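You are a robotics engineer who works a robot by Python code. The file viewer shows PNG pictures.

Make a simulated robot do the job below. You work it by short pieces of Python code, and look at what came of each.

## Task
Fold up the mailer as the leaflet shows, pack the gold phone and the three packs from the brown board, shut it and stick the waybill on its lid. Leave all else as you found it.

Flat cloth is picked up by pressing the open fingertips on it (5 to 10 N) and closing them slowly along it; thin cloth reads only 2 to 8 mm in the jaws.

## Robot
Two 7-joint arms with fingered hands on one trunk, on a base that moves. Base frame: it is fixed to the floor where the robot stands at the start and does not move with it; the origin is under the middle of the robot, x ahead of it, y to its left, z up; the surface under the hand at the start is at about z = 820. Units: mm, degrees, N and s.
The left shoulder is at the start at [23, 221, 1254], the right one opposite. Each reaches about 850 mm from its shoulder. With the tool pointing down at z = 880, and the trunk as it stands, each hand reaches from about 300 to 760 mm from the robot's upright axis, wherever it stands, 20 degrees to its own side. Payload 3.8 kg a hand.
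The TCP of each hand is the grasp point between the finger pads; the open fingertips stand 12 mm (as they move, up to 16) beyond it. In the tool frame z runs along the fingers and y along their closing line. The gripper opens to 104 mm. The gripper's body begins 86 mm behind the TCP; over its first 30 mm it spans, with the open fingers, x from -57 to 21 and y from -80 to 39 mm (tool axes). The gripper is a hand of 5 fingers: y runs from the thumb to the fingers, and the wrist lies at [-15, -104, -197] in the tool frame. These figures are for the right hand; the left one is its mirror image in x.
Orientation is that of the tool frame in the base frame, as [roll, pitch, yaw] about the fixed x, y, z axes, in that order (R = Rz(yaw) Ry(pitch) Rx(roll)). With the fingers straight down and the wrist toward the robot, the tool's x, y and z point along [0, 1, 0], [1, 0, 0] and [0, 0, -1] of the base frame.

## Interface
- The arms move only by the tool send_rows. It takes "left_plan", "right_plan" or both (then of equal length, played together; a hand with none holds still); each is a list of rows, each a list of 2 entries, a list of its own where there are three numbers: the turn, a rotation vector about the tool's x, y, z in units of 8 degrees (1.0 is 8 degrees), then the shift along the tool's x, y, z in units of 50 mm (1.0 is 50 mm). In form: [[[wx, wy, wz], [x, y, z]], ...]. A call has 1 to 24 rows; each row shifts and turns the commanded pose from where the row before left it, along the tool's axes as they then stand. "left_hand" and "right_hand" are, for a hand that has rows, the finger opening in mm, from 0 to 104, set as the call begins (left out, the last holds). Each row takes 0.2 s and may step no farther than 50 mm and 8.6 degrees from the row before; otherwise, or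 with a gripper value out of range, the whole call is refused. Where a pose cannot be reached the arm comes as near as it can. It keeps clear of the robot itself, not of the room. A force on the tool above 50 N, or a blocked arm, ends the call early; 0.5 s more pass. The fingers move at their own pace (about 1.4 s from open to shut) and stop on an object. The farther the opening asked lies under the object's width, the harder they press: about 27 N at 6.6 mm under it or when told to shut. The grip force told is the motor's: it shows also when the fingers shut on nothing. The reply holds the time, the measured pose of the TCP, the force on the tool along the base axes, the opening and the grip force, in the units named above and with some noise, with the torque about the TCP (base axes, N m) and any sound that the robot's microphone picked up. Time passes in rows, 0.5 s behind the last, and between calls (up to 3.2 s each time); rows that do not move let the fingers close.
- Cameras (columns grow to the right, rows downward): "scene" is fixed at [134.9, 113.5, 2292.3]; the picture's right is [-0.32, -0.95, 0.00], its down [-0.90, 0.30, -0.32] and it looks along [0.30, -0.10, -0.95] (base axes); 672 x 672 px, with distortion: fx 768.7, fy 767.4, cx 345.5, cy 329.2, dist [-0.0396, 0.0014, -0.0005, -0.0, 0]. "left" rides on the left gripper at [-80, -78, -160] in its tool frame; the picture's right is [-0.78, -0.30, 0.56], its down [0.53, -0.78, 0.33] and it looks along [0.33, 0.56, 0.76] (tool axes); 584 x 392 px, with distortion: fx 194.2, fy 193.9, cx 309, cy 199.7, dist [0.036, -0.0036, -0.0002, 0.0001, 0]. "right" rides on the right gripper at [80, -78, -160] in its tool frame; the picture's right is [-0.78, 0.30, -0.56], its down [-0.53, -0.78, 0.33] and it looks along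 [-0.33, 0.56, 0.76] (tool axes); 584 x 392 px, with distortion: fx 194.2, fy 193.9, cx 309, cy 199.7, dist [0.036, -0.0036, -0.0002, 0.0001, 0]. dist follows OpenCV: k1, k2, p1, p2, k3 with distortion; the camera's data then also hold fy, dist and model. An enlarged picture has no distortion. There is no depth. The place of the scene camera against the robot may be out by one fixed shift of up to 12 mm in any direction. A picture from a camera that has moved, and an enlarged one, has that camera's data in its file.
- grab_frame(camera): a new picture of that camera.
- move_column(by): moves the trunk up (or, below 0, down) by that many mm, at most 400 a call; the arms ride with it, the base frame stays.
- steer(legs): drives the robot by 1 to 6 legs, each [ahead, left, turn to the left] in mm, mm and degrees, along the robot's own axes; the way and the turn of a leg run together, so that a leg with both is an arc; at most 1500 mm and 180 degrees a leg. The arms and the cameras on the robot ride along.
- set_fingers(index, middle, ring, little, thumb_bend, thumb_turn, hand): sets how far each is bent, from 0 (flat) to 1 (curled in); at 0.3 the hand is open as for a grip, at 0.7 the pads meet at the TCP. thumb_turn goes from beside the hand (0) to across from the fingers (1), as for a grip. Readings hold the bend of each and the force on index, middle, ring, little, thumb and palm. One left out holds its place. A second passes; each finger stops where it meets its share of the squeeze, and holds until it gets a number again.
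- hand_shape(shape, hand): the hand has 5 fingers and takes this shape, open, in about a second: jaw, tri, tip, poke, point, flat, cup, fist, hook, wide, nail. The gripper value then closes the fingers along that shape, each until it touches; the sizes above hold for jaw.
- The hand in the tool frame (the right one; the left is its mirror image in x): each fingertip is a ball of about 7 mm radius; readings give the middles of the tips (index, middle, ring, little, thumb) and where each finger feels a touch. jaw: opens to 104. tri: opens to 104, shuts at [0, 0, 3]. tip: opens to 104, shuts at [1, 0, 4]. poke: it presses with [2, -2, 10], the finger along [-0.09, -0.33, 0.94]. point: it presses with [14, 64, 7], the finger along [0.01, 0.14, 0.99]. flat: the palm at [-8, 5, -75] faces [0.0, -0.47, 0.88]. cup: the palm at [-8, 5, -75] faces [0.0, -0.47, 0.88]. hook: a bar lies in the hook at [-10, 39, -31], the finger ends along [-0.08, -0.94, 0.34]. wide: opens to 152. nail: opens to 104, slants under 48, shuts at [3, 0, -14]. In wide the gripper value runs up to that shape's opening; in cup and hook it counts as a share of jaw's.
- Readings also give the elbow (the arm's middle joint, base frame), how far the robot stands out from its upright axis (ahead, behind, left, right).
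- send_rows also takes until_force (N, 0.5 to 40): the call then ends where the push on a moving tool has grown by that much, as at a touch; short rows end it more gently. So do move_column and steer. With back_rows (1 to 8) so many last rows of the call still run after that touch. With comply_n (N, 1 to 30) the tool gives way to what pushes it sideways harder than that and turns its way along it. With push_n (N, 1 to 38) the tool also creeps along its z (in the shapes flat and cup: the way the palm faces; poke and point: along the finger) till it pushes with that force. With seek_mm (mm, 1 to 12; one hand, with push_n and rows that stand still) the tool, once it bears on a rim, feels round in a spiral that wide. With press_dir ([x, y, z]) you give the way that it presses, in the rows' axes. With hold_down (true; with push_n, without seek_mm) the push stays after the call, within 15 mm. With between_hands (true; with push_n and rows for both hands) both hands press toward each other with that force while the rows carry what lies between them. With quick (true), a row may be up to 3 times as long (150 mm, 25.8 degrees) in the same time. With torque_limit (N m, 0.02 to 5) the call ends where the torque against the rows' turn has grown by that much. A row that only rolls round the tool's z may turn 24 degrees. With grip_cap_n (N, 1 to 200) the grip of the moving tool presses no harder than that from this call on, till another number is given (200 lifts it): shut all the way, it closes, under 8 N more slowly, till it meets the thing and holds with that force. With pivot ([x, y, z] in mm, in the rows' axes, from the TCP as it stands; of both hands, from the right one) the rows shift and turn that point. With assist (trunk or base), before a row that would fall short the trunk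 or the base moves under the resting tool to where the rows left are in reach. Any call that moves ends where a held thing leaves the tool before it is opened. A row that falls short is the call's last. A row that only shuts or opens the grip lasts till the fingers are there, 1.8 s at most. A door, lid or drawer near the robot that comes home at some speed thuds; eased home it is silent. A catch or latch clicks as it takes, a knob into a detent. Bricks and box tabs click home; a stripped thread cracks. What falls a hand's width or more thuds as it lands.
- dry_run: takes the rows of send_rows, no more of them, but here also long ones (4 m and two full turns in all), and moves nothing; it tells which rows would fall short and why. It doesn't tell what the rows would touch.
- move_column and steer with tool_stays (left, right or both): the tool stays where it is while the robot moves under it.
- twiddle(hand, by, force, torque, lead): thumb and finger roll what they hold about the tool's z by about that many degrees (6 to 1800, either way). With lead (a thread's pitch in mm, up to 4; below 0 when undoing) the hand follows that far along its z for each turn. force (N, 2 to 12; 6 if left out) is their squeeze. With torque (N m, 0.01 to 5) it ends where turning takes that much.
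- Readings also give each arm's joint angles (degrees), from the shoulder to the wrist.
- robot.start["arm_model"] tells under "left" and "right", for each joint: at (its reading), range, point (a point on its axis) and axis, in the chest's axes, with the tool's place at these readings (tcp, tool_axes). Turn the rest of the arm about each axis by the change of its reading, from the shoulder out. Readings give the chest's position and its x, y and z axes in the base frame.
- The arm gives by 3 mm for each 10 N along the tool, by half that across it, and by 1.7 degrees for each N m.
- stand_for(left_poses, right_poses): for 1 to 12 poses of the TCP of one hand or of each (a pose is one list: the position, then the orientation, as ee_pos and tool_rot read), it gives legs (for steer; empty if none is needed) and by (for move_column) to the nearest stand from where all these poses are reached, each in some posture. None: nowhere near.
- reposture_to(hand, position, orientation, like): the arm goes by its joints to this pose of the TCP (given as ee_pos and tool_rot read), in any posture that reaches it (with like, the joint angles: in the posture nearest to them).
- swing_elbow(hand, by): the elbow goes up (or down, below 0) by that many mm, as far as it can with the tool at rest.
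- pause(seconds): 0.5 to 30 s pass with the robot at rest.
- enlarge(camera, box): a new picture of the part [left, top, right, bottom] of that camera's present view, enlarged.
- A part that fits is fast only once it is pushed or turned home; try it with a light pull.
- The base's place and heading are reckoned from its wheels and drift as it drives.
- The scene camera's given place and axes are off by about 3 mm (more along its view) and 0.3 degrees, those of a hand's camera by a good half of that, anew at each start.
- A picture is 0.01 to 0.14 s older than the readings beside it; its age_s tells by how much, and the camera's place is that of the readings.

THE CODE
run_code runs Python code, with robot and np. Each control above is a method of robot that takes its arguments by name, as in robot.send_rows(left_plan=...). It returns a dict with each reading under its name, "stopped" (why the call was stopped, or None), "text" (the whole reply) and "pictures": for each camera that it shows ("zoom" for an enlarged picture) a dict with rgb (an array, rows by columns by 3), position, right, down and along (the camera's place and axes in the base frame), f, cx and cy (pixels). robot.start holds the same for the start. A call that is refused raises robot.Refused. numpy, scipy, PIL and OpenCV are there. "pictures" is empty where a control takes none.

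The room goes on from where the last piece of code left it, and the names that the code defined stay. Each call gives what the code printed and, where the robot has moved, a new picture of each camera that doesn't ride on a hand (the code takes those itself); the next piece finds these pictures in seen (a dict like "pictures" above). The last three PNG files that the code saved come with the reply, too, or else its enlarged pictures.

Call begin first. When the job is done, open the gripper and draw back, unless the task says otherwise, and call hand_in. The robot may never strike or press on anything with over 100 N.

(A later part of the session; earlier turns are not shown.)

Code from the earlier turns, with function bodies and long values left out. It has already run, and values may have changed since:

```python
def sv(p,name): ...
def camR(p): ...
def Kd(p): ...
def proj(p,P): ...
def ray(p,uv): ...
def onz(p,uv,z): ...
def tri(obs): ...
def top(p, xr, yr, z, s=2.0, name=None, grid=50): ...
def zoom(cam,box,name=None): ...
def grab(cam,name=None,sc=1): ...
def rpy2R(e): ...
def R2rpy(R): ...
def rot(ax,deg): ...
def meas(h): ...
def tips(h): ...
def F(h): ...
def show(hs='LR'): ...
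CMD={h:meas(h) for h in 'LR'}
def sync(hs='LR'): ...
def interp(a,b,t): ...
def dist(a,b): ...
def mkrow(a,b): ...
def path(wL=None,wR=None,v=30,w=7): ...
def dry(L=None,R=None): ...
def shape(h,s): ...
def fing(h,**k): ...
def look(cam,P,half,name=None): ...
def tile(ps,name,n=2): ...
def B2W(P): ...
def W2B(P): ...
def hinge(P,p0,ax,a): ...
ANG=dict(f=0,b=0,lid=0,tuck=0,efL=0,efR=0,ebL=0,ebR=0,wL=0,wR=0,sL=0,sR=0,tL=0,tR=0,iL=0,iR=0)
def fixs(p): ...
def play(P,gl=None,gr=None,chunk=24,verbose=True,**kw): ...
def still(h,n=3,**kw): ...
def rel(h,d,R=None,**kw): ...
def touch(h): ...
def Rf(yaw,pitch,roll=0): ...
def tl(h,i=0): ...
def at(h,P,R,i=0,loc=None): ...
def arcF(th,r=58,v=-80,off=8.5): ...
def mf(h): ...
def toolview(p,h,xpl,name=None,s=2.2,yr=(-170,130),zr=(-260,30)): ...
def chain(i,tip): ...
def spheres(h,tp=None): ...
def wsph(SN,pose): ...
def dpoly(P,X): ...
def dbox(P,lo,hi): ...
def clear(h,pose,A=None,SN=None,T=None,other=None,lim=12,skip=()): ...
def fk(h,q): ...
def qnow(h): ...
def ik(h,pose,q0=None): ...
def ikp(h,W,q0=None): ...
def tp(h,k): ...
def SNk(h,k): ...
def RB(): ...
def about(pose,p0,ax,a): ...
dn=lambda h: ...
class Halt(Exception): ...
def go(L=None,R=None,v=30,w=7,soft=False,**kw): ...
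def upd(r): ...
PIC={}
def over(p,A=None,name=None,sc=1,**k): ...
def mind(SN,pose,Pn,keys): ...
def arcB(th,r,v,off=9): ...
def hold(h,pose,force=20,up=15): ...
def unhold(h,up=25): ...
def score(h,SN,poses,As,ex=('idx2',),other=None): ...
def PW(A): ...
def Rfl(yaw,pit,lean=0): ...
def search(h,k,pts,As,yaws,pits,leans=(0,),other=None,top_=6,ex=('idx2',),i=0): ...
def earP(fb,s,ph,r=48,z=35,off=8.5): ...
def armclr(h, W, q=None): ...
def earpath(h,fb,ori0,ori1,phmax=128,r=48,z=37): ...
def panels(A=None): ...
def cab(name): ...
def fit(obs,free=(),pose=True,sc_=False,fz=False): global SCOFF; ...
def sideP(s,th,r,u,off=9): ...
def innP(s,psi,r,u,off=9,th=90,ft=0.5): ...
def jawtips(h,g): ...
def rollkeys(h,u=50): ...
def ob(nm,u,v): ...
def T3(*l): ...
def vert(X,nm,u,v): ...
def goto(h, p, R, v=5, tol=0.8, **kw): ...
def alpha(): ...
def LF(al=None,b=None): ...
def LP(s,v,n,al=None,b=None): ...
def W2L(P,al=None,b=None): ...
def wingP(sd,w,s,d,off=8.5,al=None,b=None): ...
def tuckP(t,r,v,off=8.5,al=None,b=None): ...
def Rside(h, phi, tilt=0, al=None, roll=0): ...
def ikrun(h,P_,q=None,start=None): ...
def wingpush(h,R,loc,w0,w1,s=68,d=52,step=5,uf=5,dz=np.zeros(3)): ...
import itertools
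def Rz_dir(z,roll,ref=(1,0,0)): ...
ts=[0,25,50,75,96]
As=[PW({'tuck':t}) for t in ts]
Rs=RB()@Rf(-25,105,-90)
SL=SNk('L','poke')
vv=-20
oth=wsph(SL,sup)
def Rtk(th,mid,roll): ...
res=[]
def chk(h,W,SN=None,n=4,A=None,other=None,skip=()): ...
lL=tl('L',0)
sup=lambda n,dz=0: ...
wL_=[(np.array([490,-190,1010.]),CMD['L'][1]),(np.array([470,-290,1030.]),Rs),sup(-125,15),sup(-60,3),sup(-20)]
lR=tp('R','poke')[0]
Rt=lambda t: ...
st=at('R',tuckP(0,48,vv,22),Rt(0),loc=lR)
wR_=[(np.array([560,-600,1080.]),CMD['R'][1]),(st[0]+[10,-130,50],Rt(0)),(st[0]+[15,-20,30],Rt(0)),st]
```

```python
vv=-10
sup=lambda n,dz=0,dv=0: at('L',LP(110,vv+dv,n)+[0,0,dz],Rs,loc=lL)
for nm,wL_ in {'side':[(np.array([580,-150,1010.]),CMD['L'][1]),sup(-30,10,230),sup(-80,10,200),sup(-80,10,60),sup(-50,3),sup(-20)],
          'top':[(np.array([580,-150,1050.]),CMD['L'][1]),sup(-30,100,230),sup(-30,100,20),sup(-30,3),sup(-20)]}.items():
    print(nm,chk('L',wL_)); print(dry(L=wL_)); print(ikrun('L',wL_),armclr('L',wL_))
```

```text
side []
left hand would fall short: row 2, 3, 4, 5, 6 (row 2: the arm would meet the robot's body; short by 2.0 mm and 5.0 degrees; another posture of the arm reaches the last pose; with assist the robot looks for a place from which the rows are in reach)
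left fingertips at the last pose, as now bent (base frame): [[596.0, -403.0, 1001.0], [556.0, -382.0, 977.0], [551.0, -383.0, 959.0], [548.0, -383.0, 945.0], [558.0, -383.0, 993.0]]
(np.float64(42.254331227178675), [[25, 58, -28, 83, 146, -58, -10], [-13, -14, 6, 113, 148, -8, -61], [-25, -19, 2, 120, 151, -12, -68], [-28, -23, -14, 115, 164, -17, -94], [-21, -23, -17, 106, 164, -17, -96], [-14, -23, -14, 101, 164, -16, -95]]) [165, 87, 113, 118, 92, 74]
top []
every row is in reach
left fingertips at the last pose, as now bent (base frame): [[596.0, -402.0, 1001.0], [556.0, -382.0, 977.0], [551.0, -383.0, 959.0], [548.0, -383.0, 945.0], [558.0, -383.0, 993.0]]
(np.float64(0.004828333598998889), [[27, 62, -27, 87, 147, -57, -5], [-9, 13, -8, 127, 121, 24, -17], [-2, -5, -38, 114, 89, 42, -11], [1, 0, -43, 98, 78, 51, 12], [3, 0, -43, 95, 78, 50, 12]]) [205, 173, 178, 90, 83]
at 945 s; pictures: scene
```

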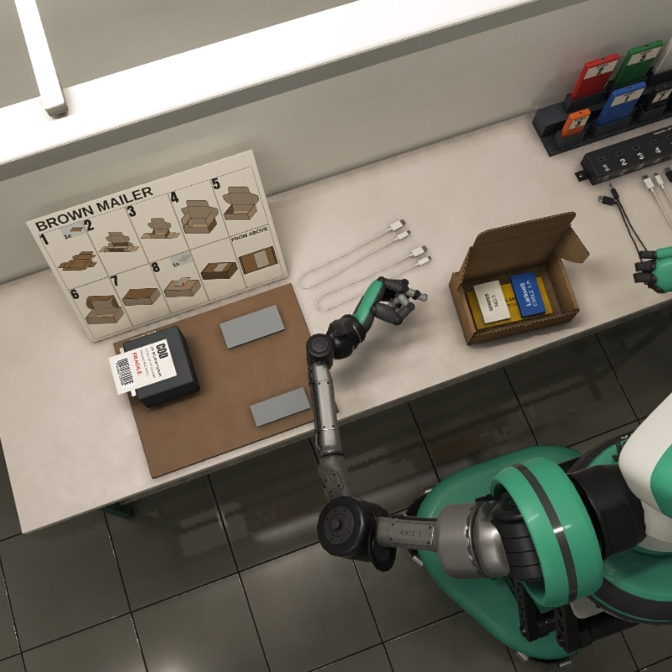

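```python
go(L=wL_[:2],v=25,w=5); show('L')
go(L=wL_[2],v=25); show('L')
go(L=wL_[3],v=12,until_force=4); show('L')
lL=tl('L',0)
goto('L',*sup(-18),v=5); print(W2L(tips('L')[0]))
st=at('R',tuckP(0,48,vv,22),Rt(0),loc=lR)
wR_=[(np.array([560,-600,1080.]),CMD['R'][1]),(st[0]+[10,-130,50],Rt(0)),(st[0]+[15,-20,30],Rt(0))]
go(R=wR_,v=30,w=7); lR=tl('R',0); st=at('R',tuckP(0,48,vv,20),Rt(0),loc=lR)
goto('R',*st,v=8); show(); print(W2L(tips('R')[0]))
p=zoom('scene',[400,180,620,400]); over(p,None,'s.png',1.3)
p=grab('right'); over(p,None,'r.png',2)
p=grab('left'); over(p,None,'l.png',2)
```

```text
L p [ 605.3 -170.6 1098.2] rpy [ -0.5  75.4 -30.5] F [ 0.4 -0.4 -0.1] gap 0.0 ff [0.0, 0.0, 0.0, 0.0, 0.0, 0.0] q [-7, 24, -13, 127, 120, 33, -8]
L p [ 586.5 -380.3 1097.4] rpy [  0.3  75.  -29.8] F [ 0.6  0.3 -1. ] gap 0.0 ff [0.0, 0.0, 0.0, 0.1, 0.0, 0.0] q [12, 10, -49, 114, 102, 60, -9]
L p [ 585.5 -400.9  999.2] rpy [ -0.1  75.  -30.1] F [ 0.1  0.5 -0.2] gap 0.0 ff [0.1, 0.0, 0.0, 0.0, 0.1, 0.1] q [12, 9, -54, 98, 91, 62, 10]
[[109.5 -10.6 -18.2]]
L p [ 596.  -401.5  997.8] rpy [ -0.1  75.  -30.1] F [-0.2 -0.5  0.2] gap 0.0 ff [0.0, 0.0, 0.1, 0.1, 0.0, 0.0] q [13, 8, -53, 96, 91, 62, 11]
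R p [ 635.4 -410.3 1072.6] rpy [-137.   -32.8   75.8] F [-0.3  0.2 -0.3] gap 0.0 ff [0.0, 0.0, 0.0, 0.0, 0.1, 0.0] q [70, 22, -43, 70, 80, -94, 50]
[[177.9  -9.7  21.8]]
at 969 s; pictures: scene, s.png, r.png, l.png
```

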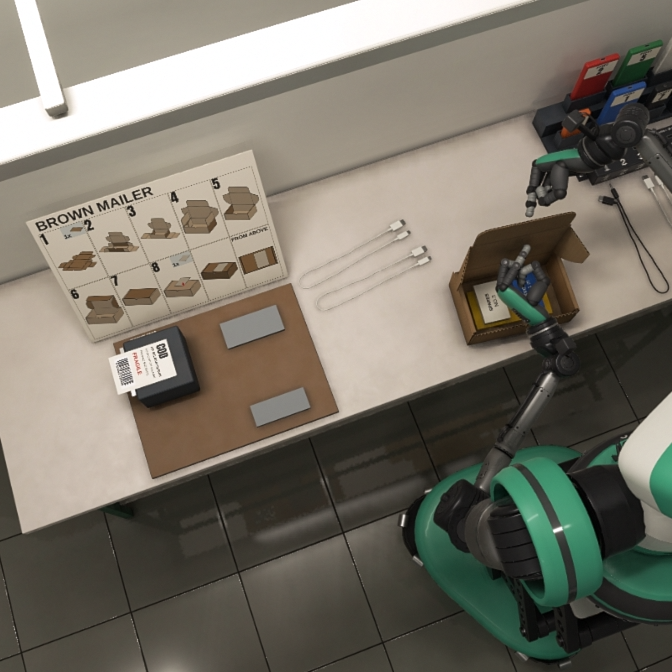

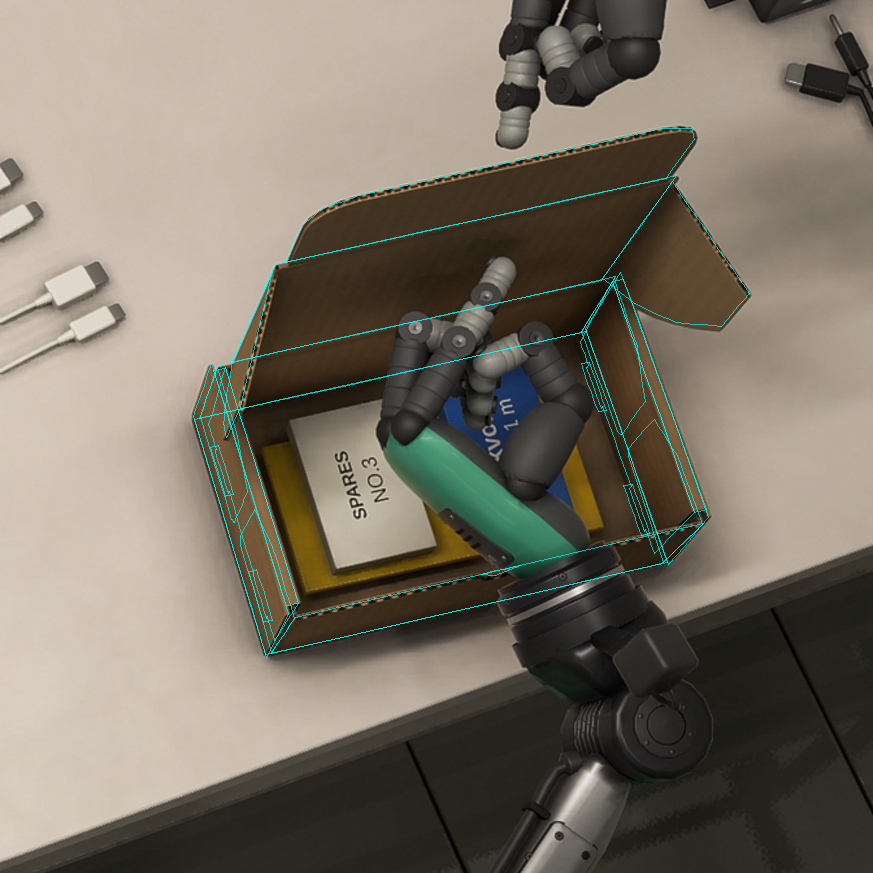

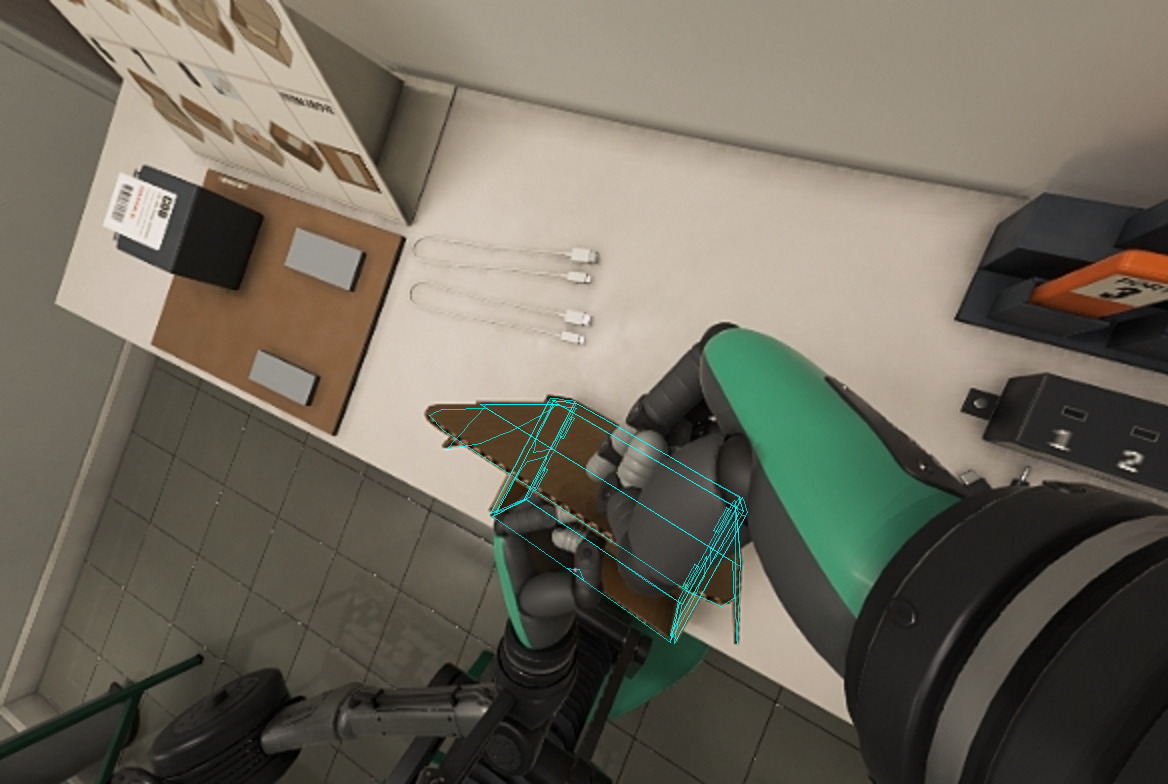

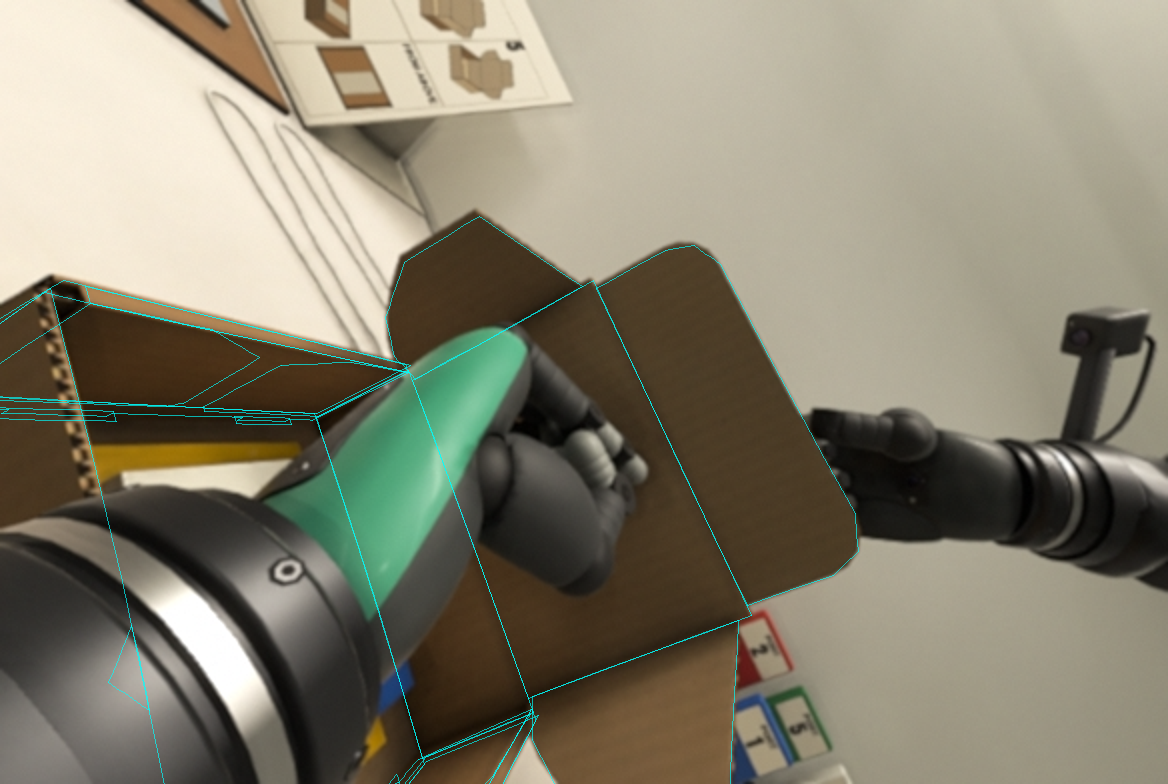

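```python
go(L=(CMD['L'][0]+LP(112,vv,-9.5)-tips('L')[0],Rs),v=3,until_force=2); print(W2L(tips('L')[0]),touch('L'))
offR=CMD['R'][0]-meas('R')[0]; print(offR)
def tuckpush(t0,t1,r=52,step=5,uf=6):
    n=int(np.ceil(abs(t1-t0)/step))
    W=[at('R',tuckP(t,r,vv,9)+offR,Rt(t),loc=lR) for t in np.linspace(t0,t1,n+1)]
    go(R=W,v=5,until_force=uf,soft=True); still('LR',2)
    print('tipR',W2L(tips('R')[0]),'F',mf('R'),touch('R'),'| L',W2L(tips('L')[0]),mf('L'),touch('L'))
tuckpush(0,20); tuckpush(20,42)
p=zoom('scene',[400,180,620,400]); over(p,{'tuck':42},'s.png',1.3)
p=grab('left'); over(p,{'tuck':42},'l.png',2)
```

```text
[[111.8  -8.6  -8.7]] None
[ 0.7 -0.2 -1. ]
tipR [[180.5 -11.6  -8.4]] F [ 2.5 -0.4  1.1] [[0.3, -1.4, 6.8], None, None, None, None] | L [[111.9  -8.  -12.1]] [-3.7  0.5 -1.2] [[-4.9, 1.4, 9.8], None, None, None, None]
tipR [[176.7 -10.5 -27.7]] F [ 4.  -1.6  1.9] [[-2.7, 1.7, 9.6], None, None, None, None] | L [[112.3 -12.5 -16.1]] [-4.6  1.7 -2.2] [[-6.2, -5.3, 7.8], None, None, None, None]
at 976 s; pictures: scene, s.png, l.png
```

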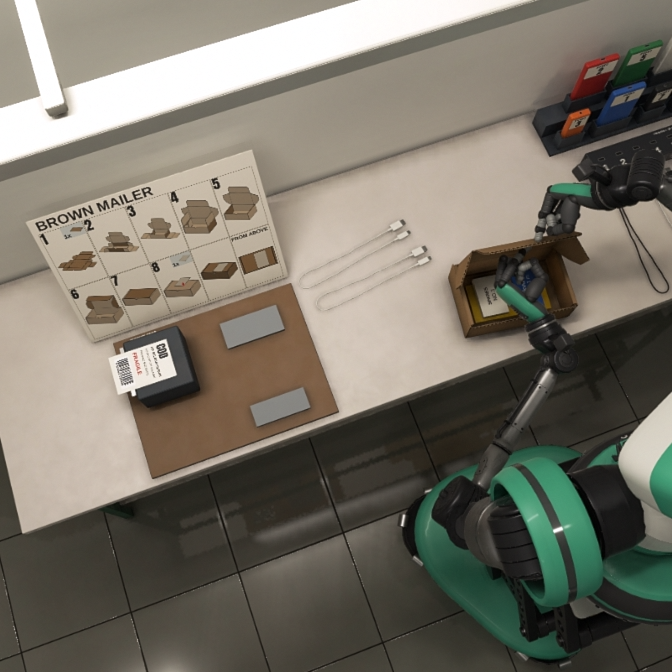

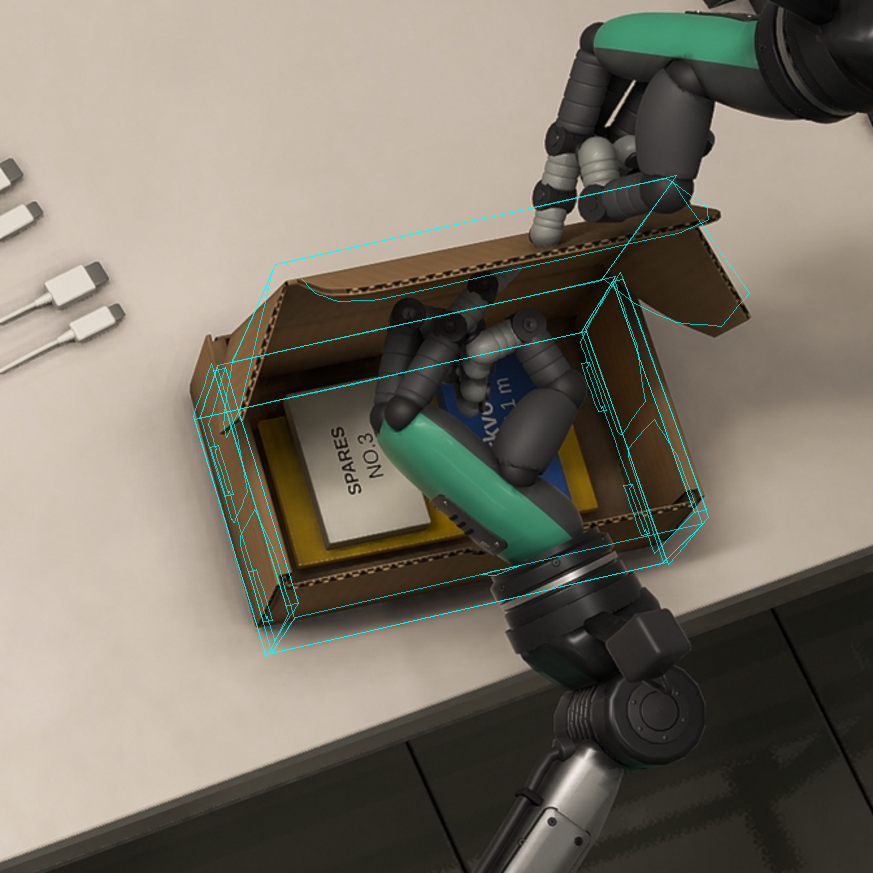

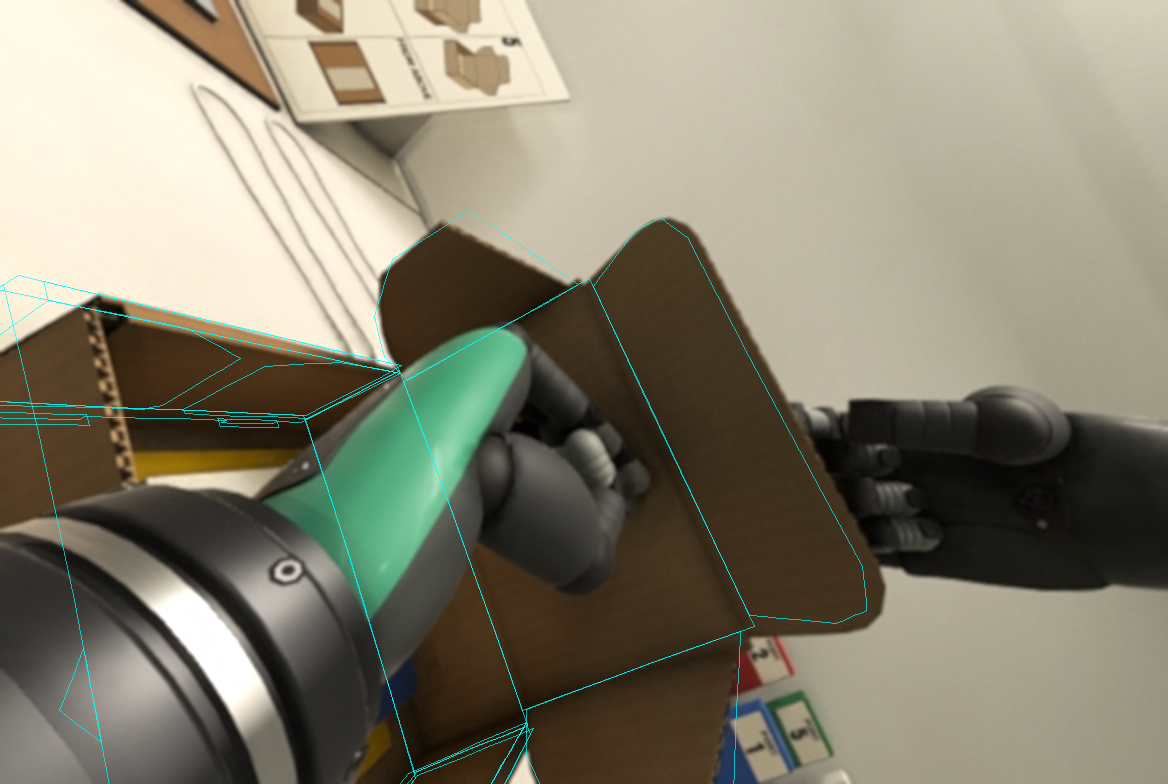

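```python
fit({'s':[('wL',3,221,431),('wL',4,251,420),('wR',4,748,318),('lid',1,289,282),('f',1,287,585),('f',2,697,503),('sL',0,260,627),('wR',3,715,336),('sR',1,704,494),('sL',3,190,386),('sL',2,207,336)],
     'l':[('wL',4,441,222),('wL',3,381,276),('lid',1,579,281),('f',1,90,310),('tuck',2,663,218),('tuck',3,697,233),('tuck',4,884,588),('tuck',5,877,618)]},free=('b','lid','tuck','wL','wR'))
print(alpha(),W2L(tips('R')[0]),W2L(tips('L')[0]))
over(PIC['s'][0],None,'s.png',1.3); over(PIC['l'][0],None,'l.png',2)
```

```text
o [ 503.6 -386.2  822.5] yaw -5.95 SCOFF [  3. -13.   0.] {'b': 91.3, 'lid': 12.0, 'tuck': 25.0, 'wL': 62.7, 'wR': 65.3} res [2.1 4.5 0.4 1.7 1.1 1.3 0.7 0.4 0.6 1.5 1.9 1.6 1.4 1.8 1.7 1.3 1.6 2.9
 2.9]
76.7541173546897 [[181.6  -7.8  -6.8]] [[116.2  -9.6  -7.1]]
at 976 s; pictures: s.png, l.png
```

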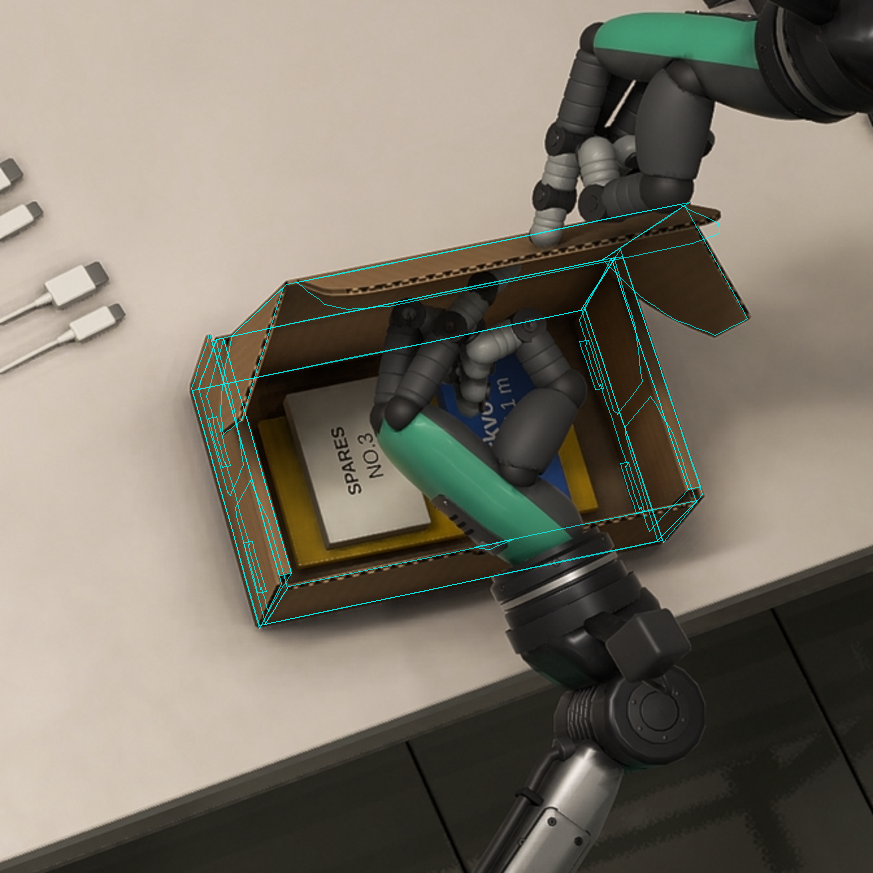

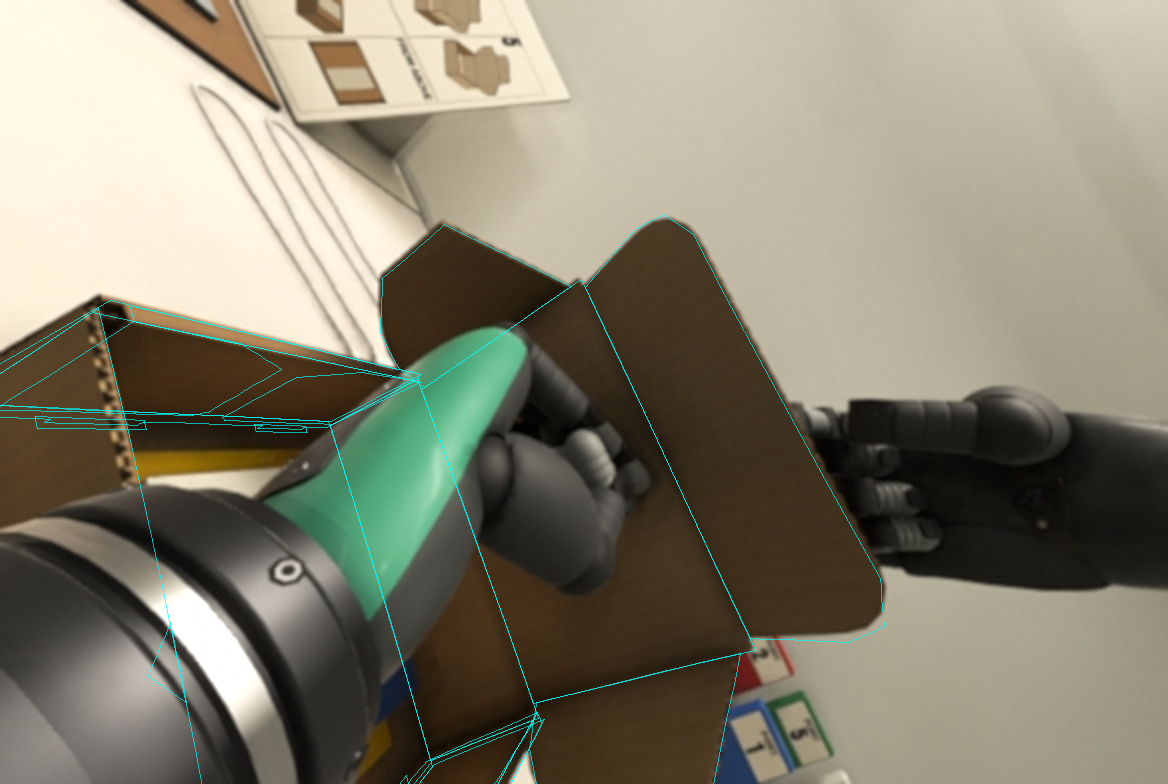

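```python
offR=CMD['R'][0]+CMD['R'][1]@lR-tips('R')[0]; offL=CMD['L'][0]+CMD['L'][1]@lL-tips('L')[0]; print(offR,offL)
a0=alpha(); WL=[];WR=[]
for t in np.linspace(0,1,10)[1:]:
    al=a0+(83-a0)*t; ta=17+(58-17)*t
    WL.append(at('L',LP(116-2*t,-9.6,-7.1,al)+offL,Rs,loc=lL)); WR.append(at('R',tuckP(ta,52,-8,9,al)+offR,Rt(42+25*t),loc=lR))
go(L=WL,R=WR,v=5,until_force=5,soft=True); still('LR',2)
ANG['lid']=180-ANG['b']-83; ANG['tuck']=58
print('tipR',W2L(tips('R')[0]),'F',mf('R'),touch('R'),'| L',W2L(tips('L')[0]),mf('L'),touch('L'))
p=zoom('scene',[400,180,620,400]); over(p,None,'s.png',1.3)
p=grab('left'); over(p,None,'l.png',2)
```

```text
[ 0.4  0.2 -3.6] [6.7 2.6 2. ]
tipR [[164.5  -7.8 -39.6]] F [ 2.9 -0.5  3.2] [[-3.8, 4.2, 10.5], None, None, None, None] | L [[113.7  -8.5  -6.3]] [-4.4  0.2 -0.9] [[-5.9, -3.5, 9.0], None, None, None, None]
at 979 s; pictures: scene, s.png, l.png
```

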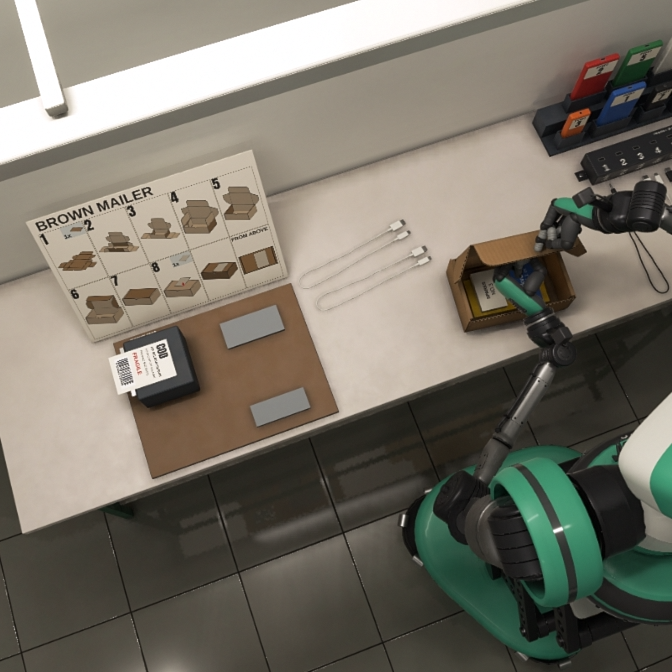

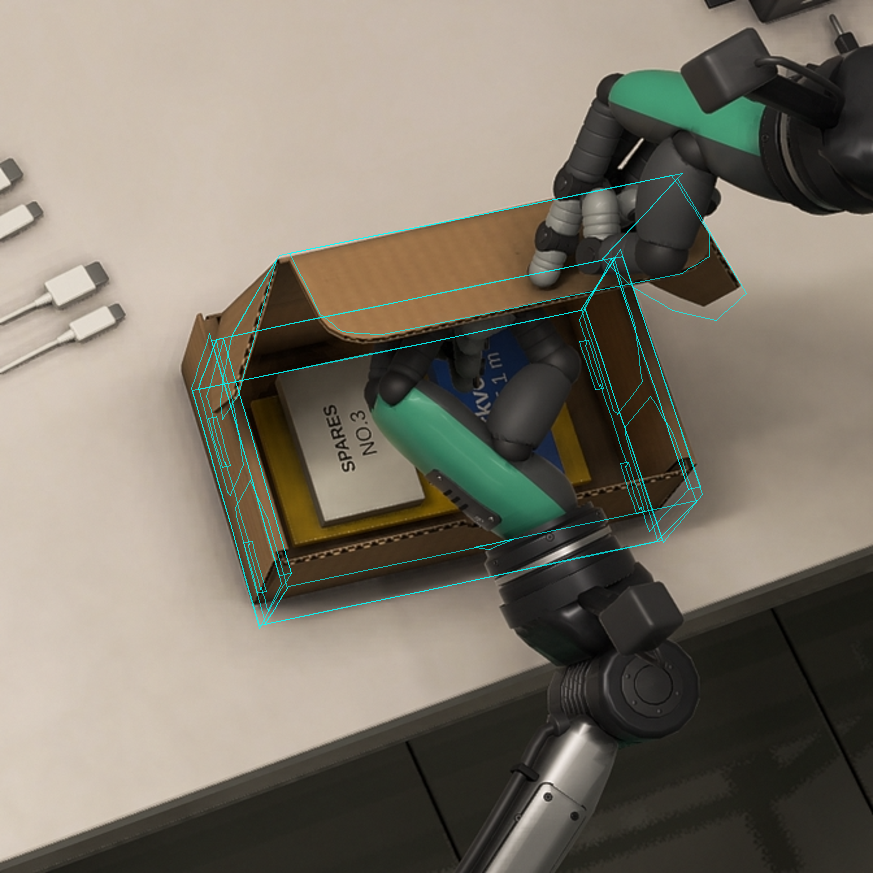

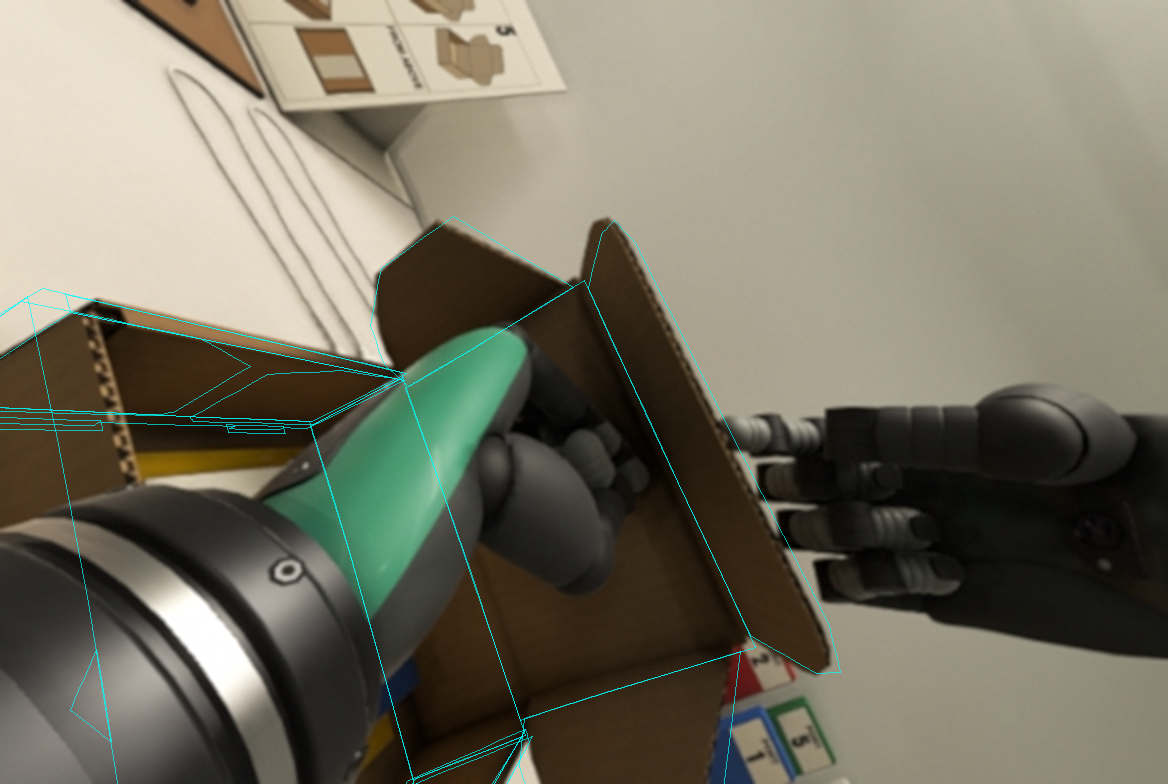

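```python
fit({'s':[('wL',3,209,411),('wL',4,240,399),('wR',4,741,287),('lid',1,281,260),('f',1,281,563),('f',2,690,473),('sL',0,254,604),('wR',3,706,306),('sR',1,697,464),('sL',3,181,366),('sL',2,199,315)],
     'l':[('wL',4,437,220),('wL',3,377,274),('lid',1,579,280),('f',1,87,313),('tuck',3,608,219),('tuck',4,824,668)]},free=('b','lid','tuck'))
print(alpha(),W2L(tips('R')[0]),W2L(tips('L')[0]))
offR=CMD['R'][0]+CMD['R'][1]@lR-tips('R')[0]; print(offR)
SL=spheres('L'); H,es,en=LF()
for ds in (0,5,10): print(ds,clear('L',(meas('L')[0]-RB()@es*ds,meas('L')[1]),A={'tuck':92},lim=15))
p0=CMD['L'][0].copy(); t0=ANG['tuck']; WL=[];WR=[]
for t in np.linspace(0,1,8)[1:]:
    ta=t0+(85-t0)*t
    WL.append((p0-RB()@es*6*t,Rs)); WR.append(at('R',tuckP(ta,51,-8,9)+offR,Rt(67+25*t),loc=lR))
go(L=WL,R=WR,v=5,until_force=5,soft=True); still('LR',2)
print('tipR',W2L(tips('R')[0]),'F',mf('R'),touch('R'),'| L',W2L(tips('L')[0]),mf('L'),touch('L'))
p=zoom('scene',[400,180,620,400]); over(p,{'tuck':85},'s.png',1.3)
p=grab('left'); over(p,{'tuck':85},'l.png',2)
```

```text
o [ 517.2 -388.2  822.5] yaw -4.90 SCOFF [  3. -13.   0.] {'b': 93.3, 'lid': 9.1, 'tuck': 57.2} res [4.6 2.4 1.9 2.1 1.2 1.1 1.4 1.2 1.4 1.5 1.1 2.1 1.6 0.6 1.7 9.5 8.2]
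77.66676342532294 [[170.   -8.3 -35.4]] [[116.3  -9.7  -6.9]]
[ 0.6 -0.  -3.4]
0 tuck:-2.1(thb1) lid:-1.3(idx2)
5 lid:-1.3(idx2) tuck:2.7(thb0)
10 lid:-1.3(idx2) tuck:7.2(thb0)
tipR [[145.4  -9.8 -53. ]] F [-0.6  0.2  2.3] [[2.3, 8.5, -3.5], None, None, None, None] | L [[107.9  -3.9  -0. ]] [-0.3 -0.2  0.2] None
at 982 s; pictures: scene, s.png, l.png
```

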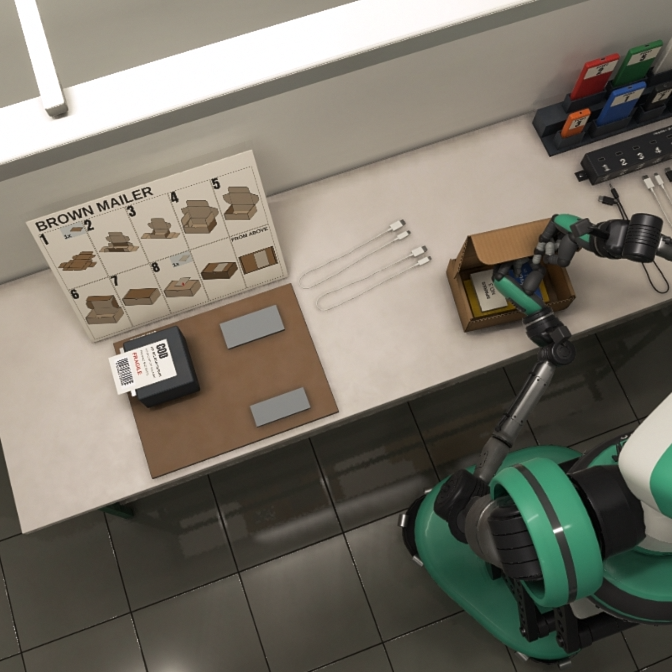

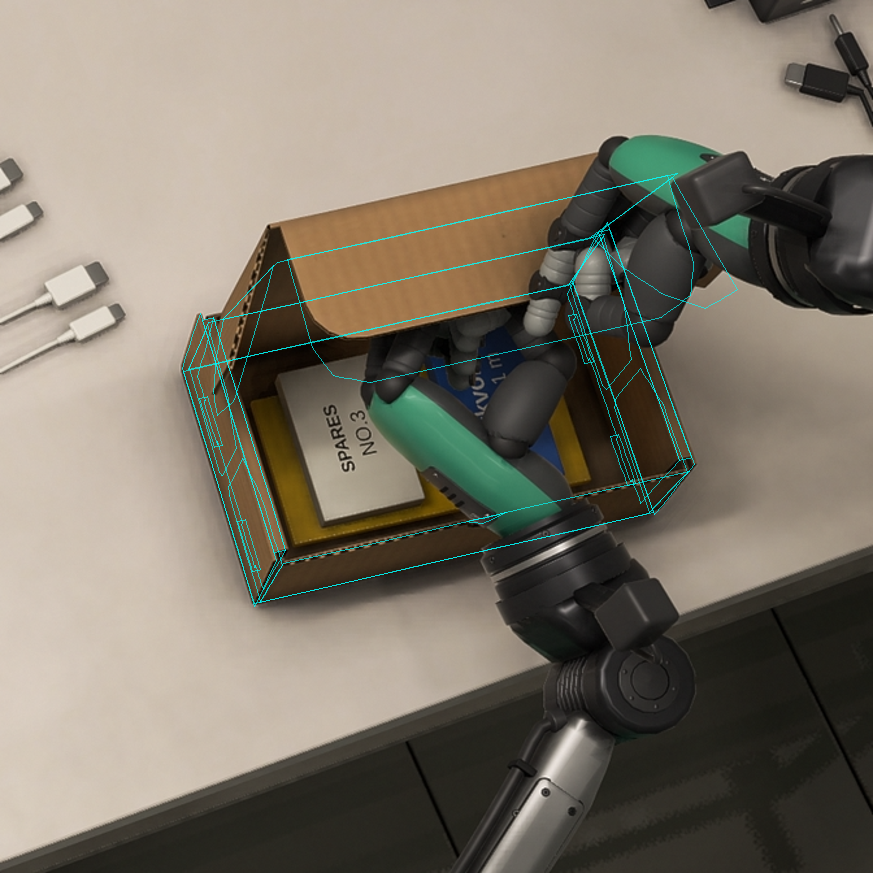

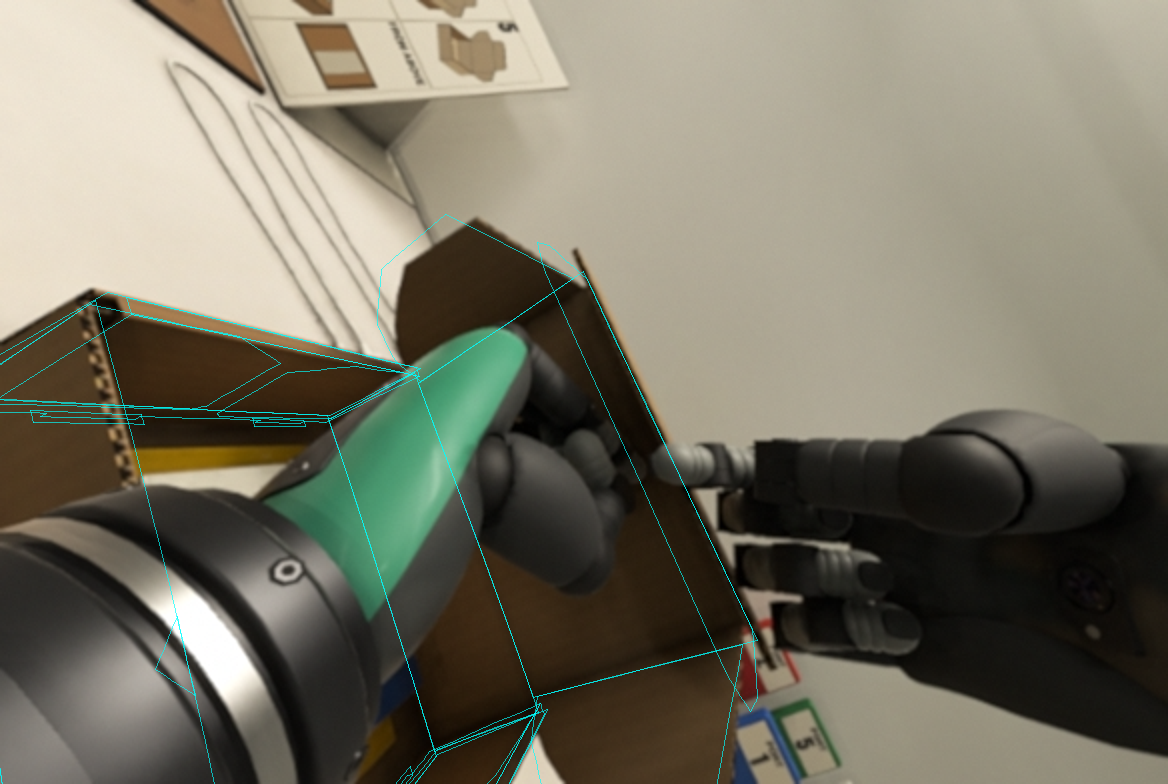

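```python
rel('R',[6,0,45],v=5,until_force=4,soft=True); still('R',2); print(touch('R'),mf('R'))
p=zoom('scene',[400,180,620,400]); over(p,{'tuck':48,'lid':2},'s.png',1.3)
p=grab('left'); over(p,{'tuck':48,'lid':2},'l.png',2)
```

```text
None [ 0.4 -0.3  0.2]
at 985 s; pictures: scene, s.png, l.png
```

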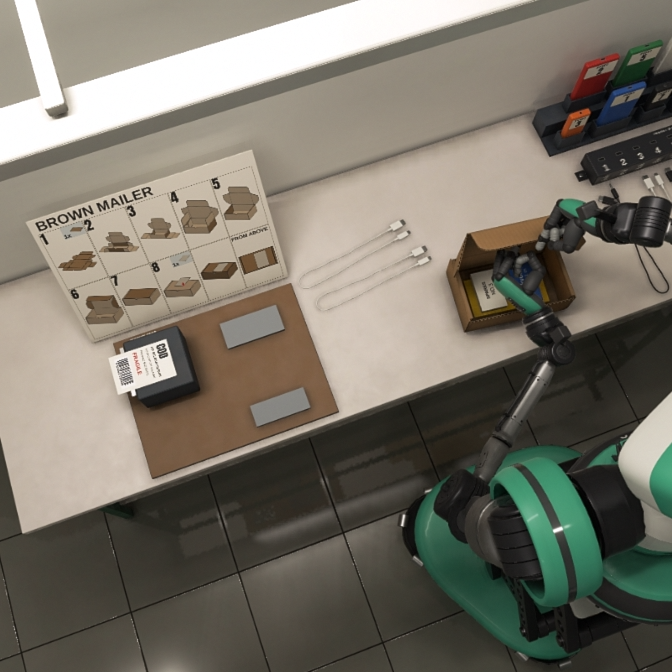

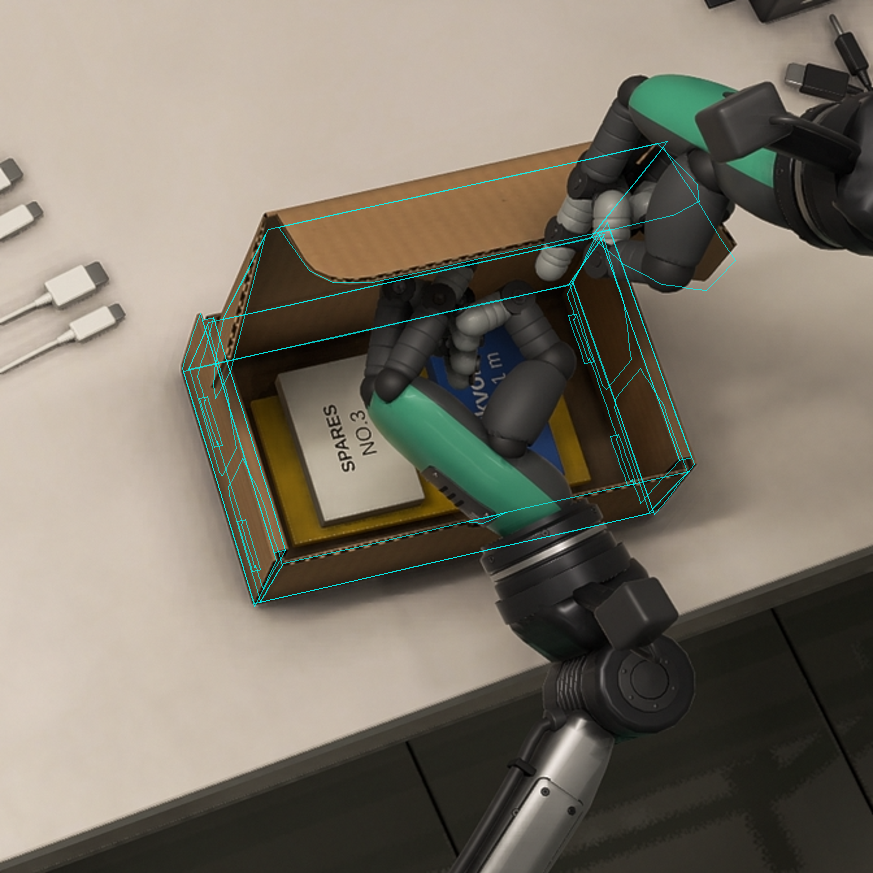

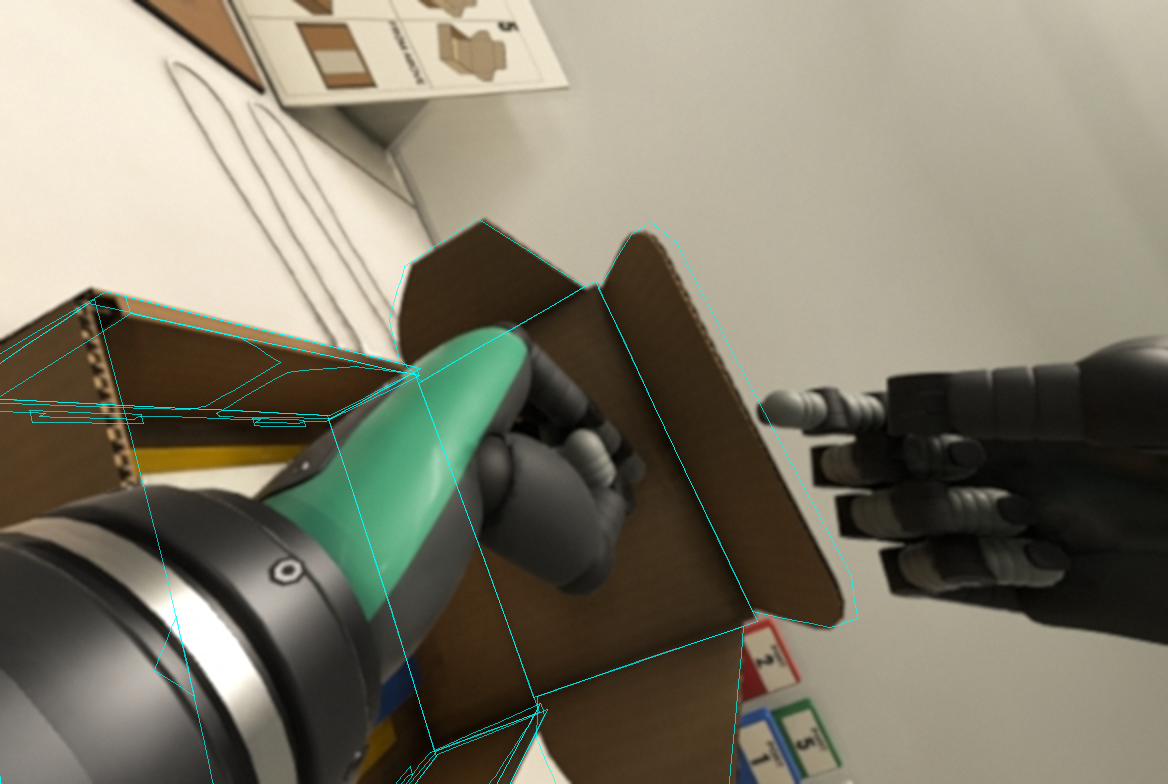

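```python
ANG['lid']=180-ANG['b']-86.5; ANG['tuck']=56
go(L=(CMD['L'][0]+LP(104,-8,-10)-tips('L')[0],Rs),v=3,until_force=2); print(W2L(tips('L')[0]),touch('L'))
print(clear('L',meas('L'),A={'tuck':98},lim=15))
offR=np.zeros(3)
go(R=[at('R',tuckP(56,55,-8,24),Rt(80),loc=lR),at('R',tuckP(56,42,-8,16),Rt(80),loc=lR)],v=5,until_force=3)
offR=CMD['R'][0]+CMD['R'][1]@lR-tips('R')[0]; print(offR)
W=[at('R',tuckP(t,42,-8,8)+offR,Rt(80+(t-56)*0.4),loc=lR) for t in np.linspace(56,98,10)]
go(R=W,v=5,until_force=7,soft=True); still('LR',2)
print('tipR',W2L(tips('R')[0]),'F',mf('R'),touch('R'),'| L',W2L(tips('L')[0]),mf('L'),touch('L'))
p=zoom('scene',[400,180,620,400]); over(p,{'tuck':95},'s.png',1.3)
p=grab('left'); over(p,{'tuck':95},'l.png',2)
```

```text
[[105.2  -9.5  -9.2]] None
lid:1.0(idx2) tuck:8.9(thb1)
[ 1.1  0.2 -1.7]
tipR [[133.3  -8.  -45.7]] F [0.4 0.1 3.5] [[-2.9, 2.1, 8.5], None, None, None, None] | L [[103.9  -8.3  -9.8]] [-1.6  0.1 -0.3] [[-5.4, 4.0, 11.4], None, None, None, None]
at 993 s; pictures: scene, s.png, l.png
```

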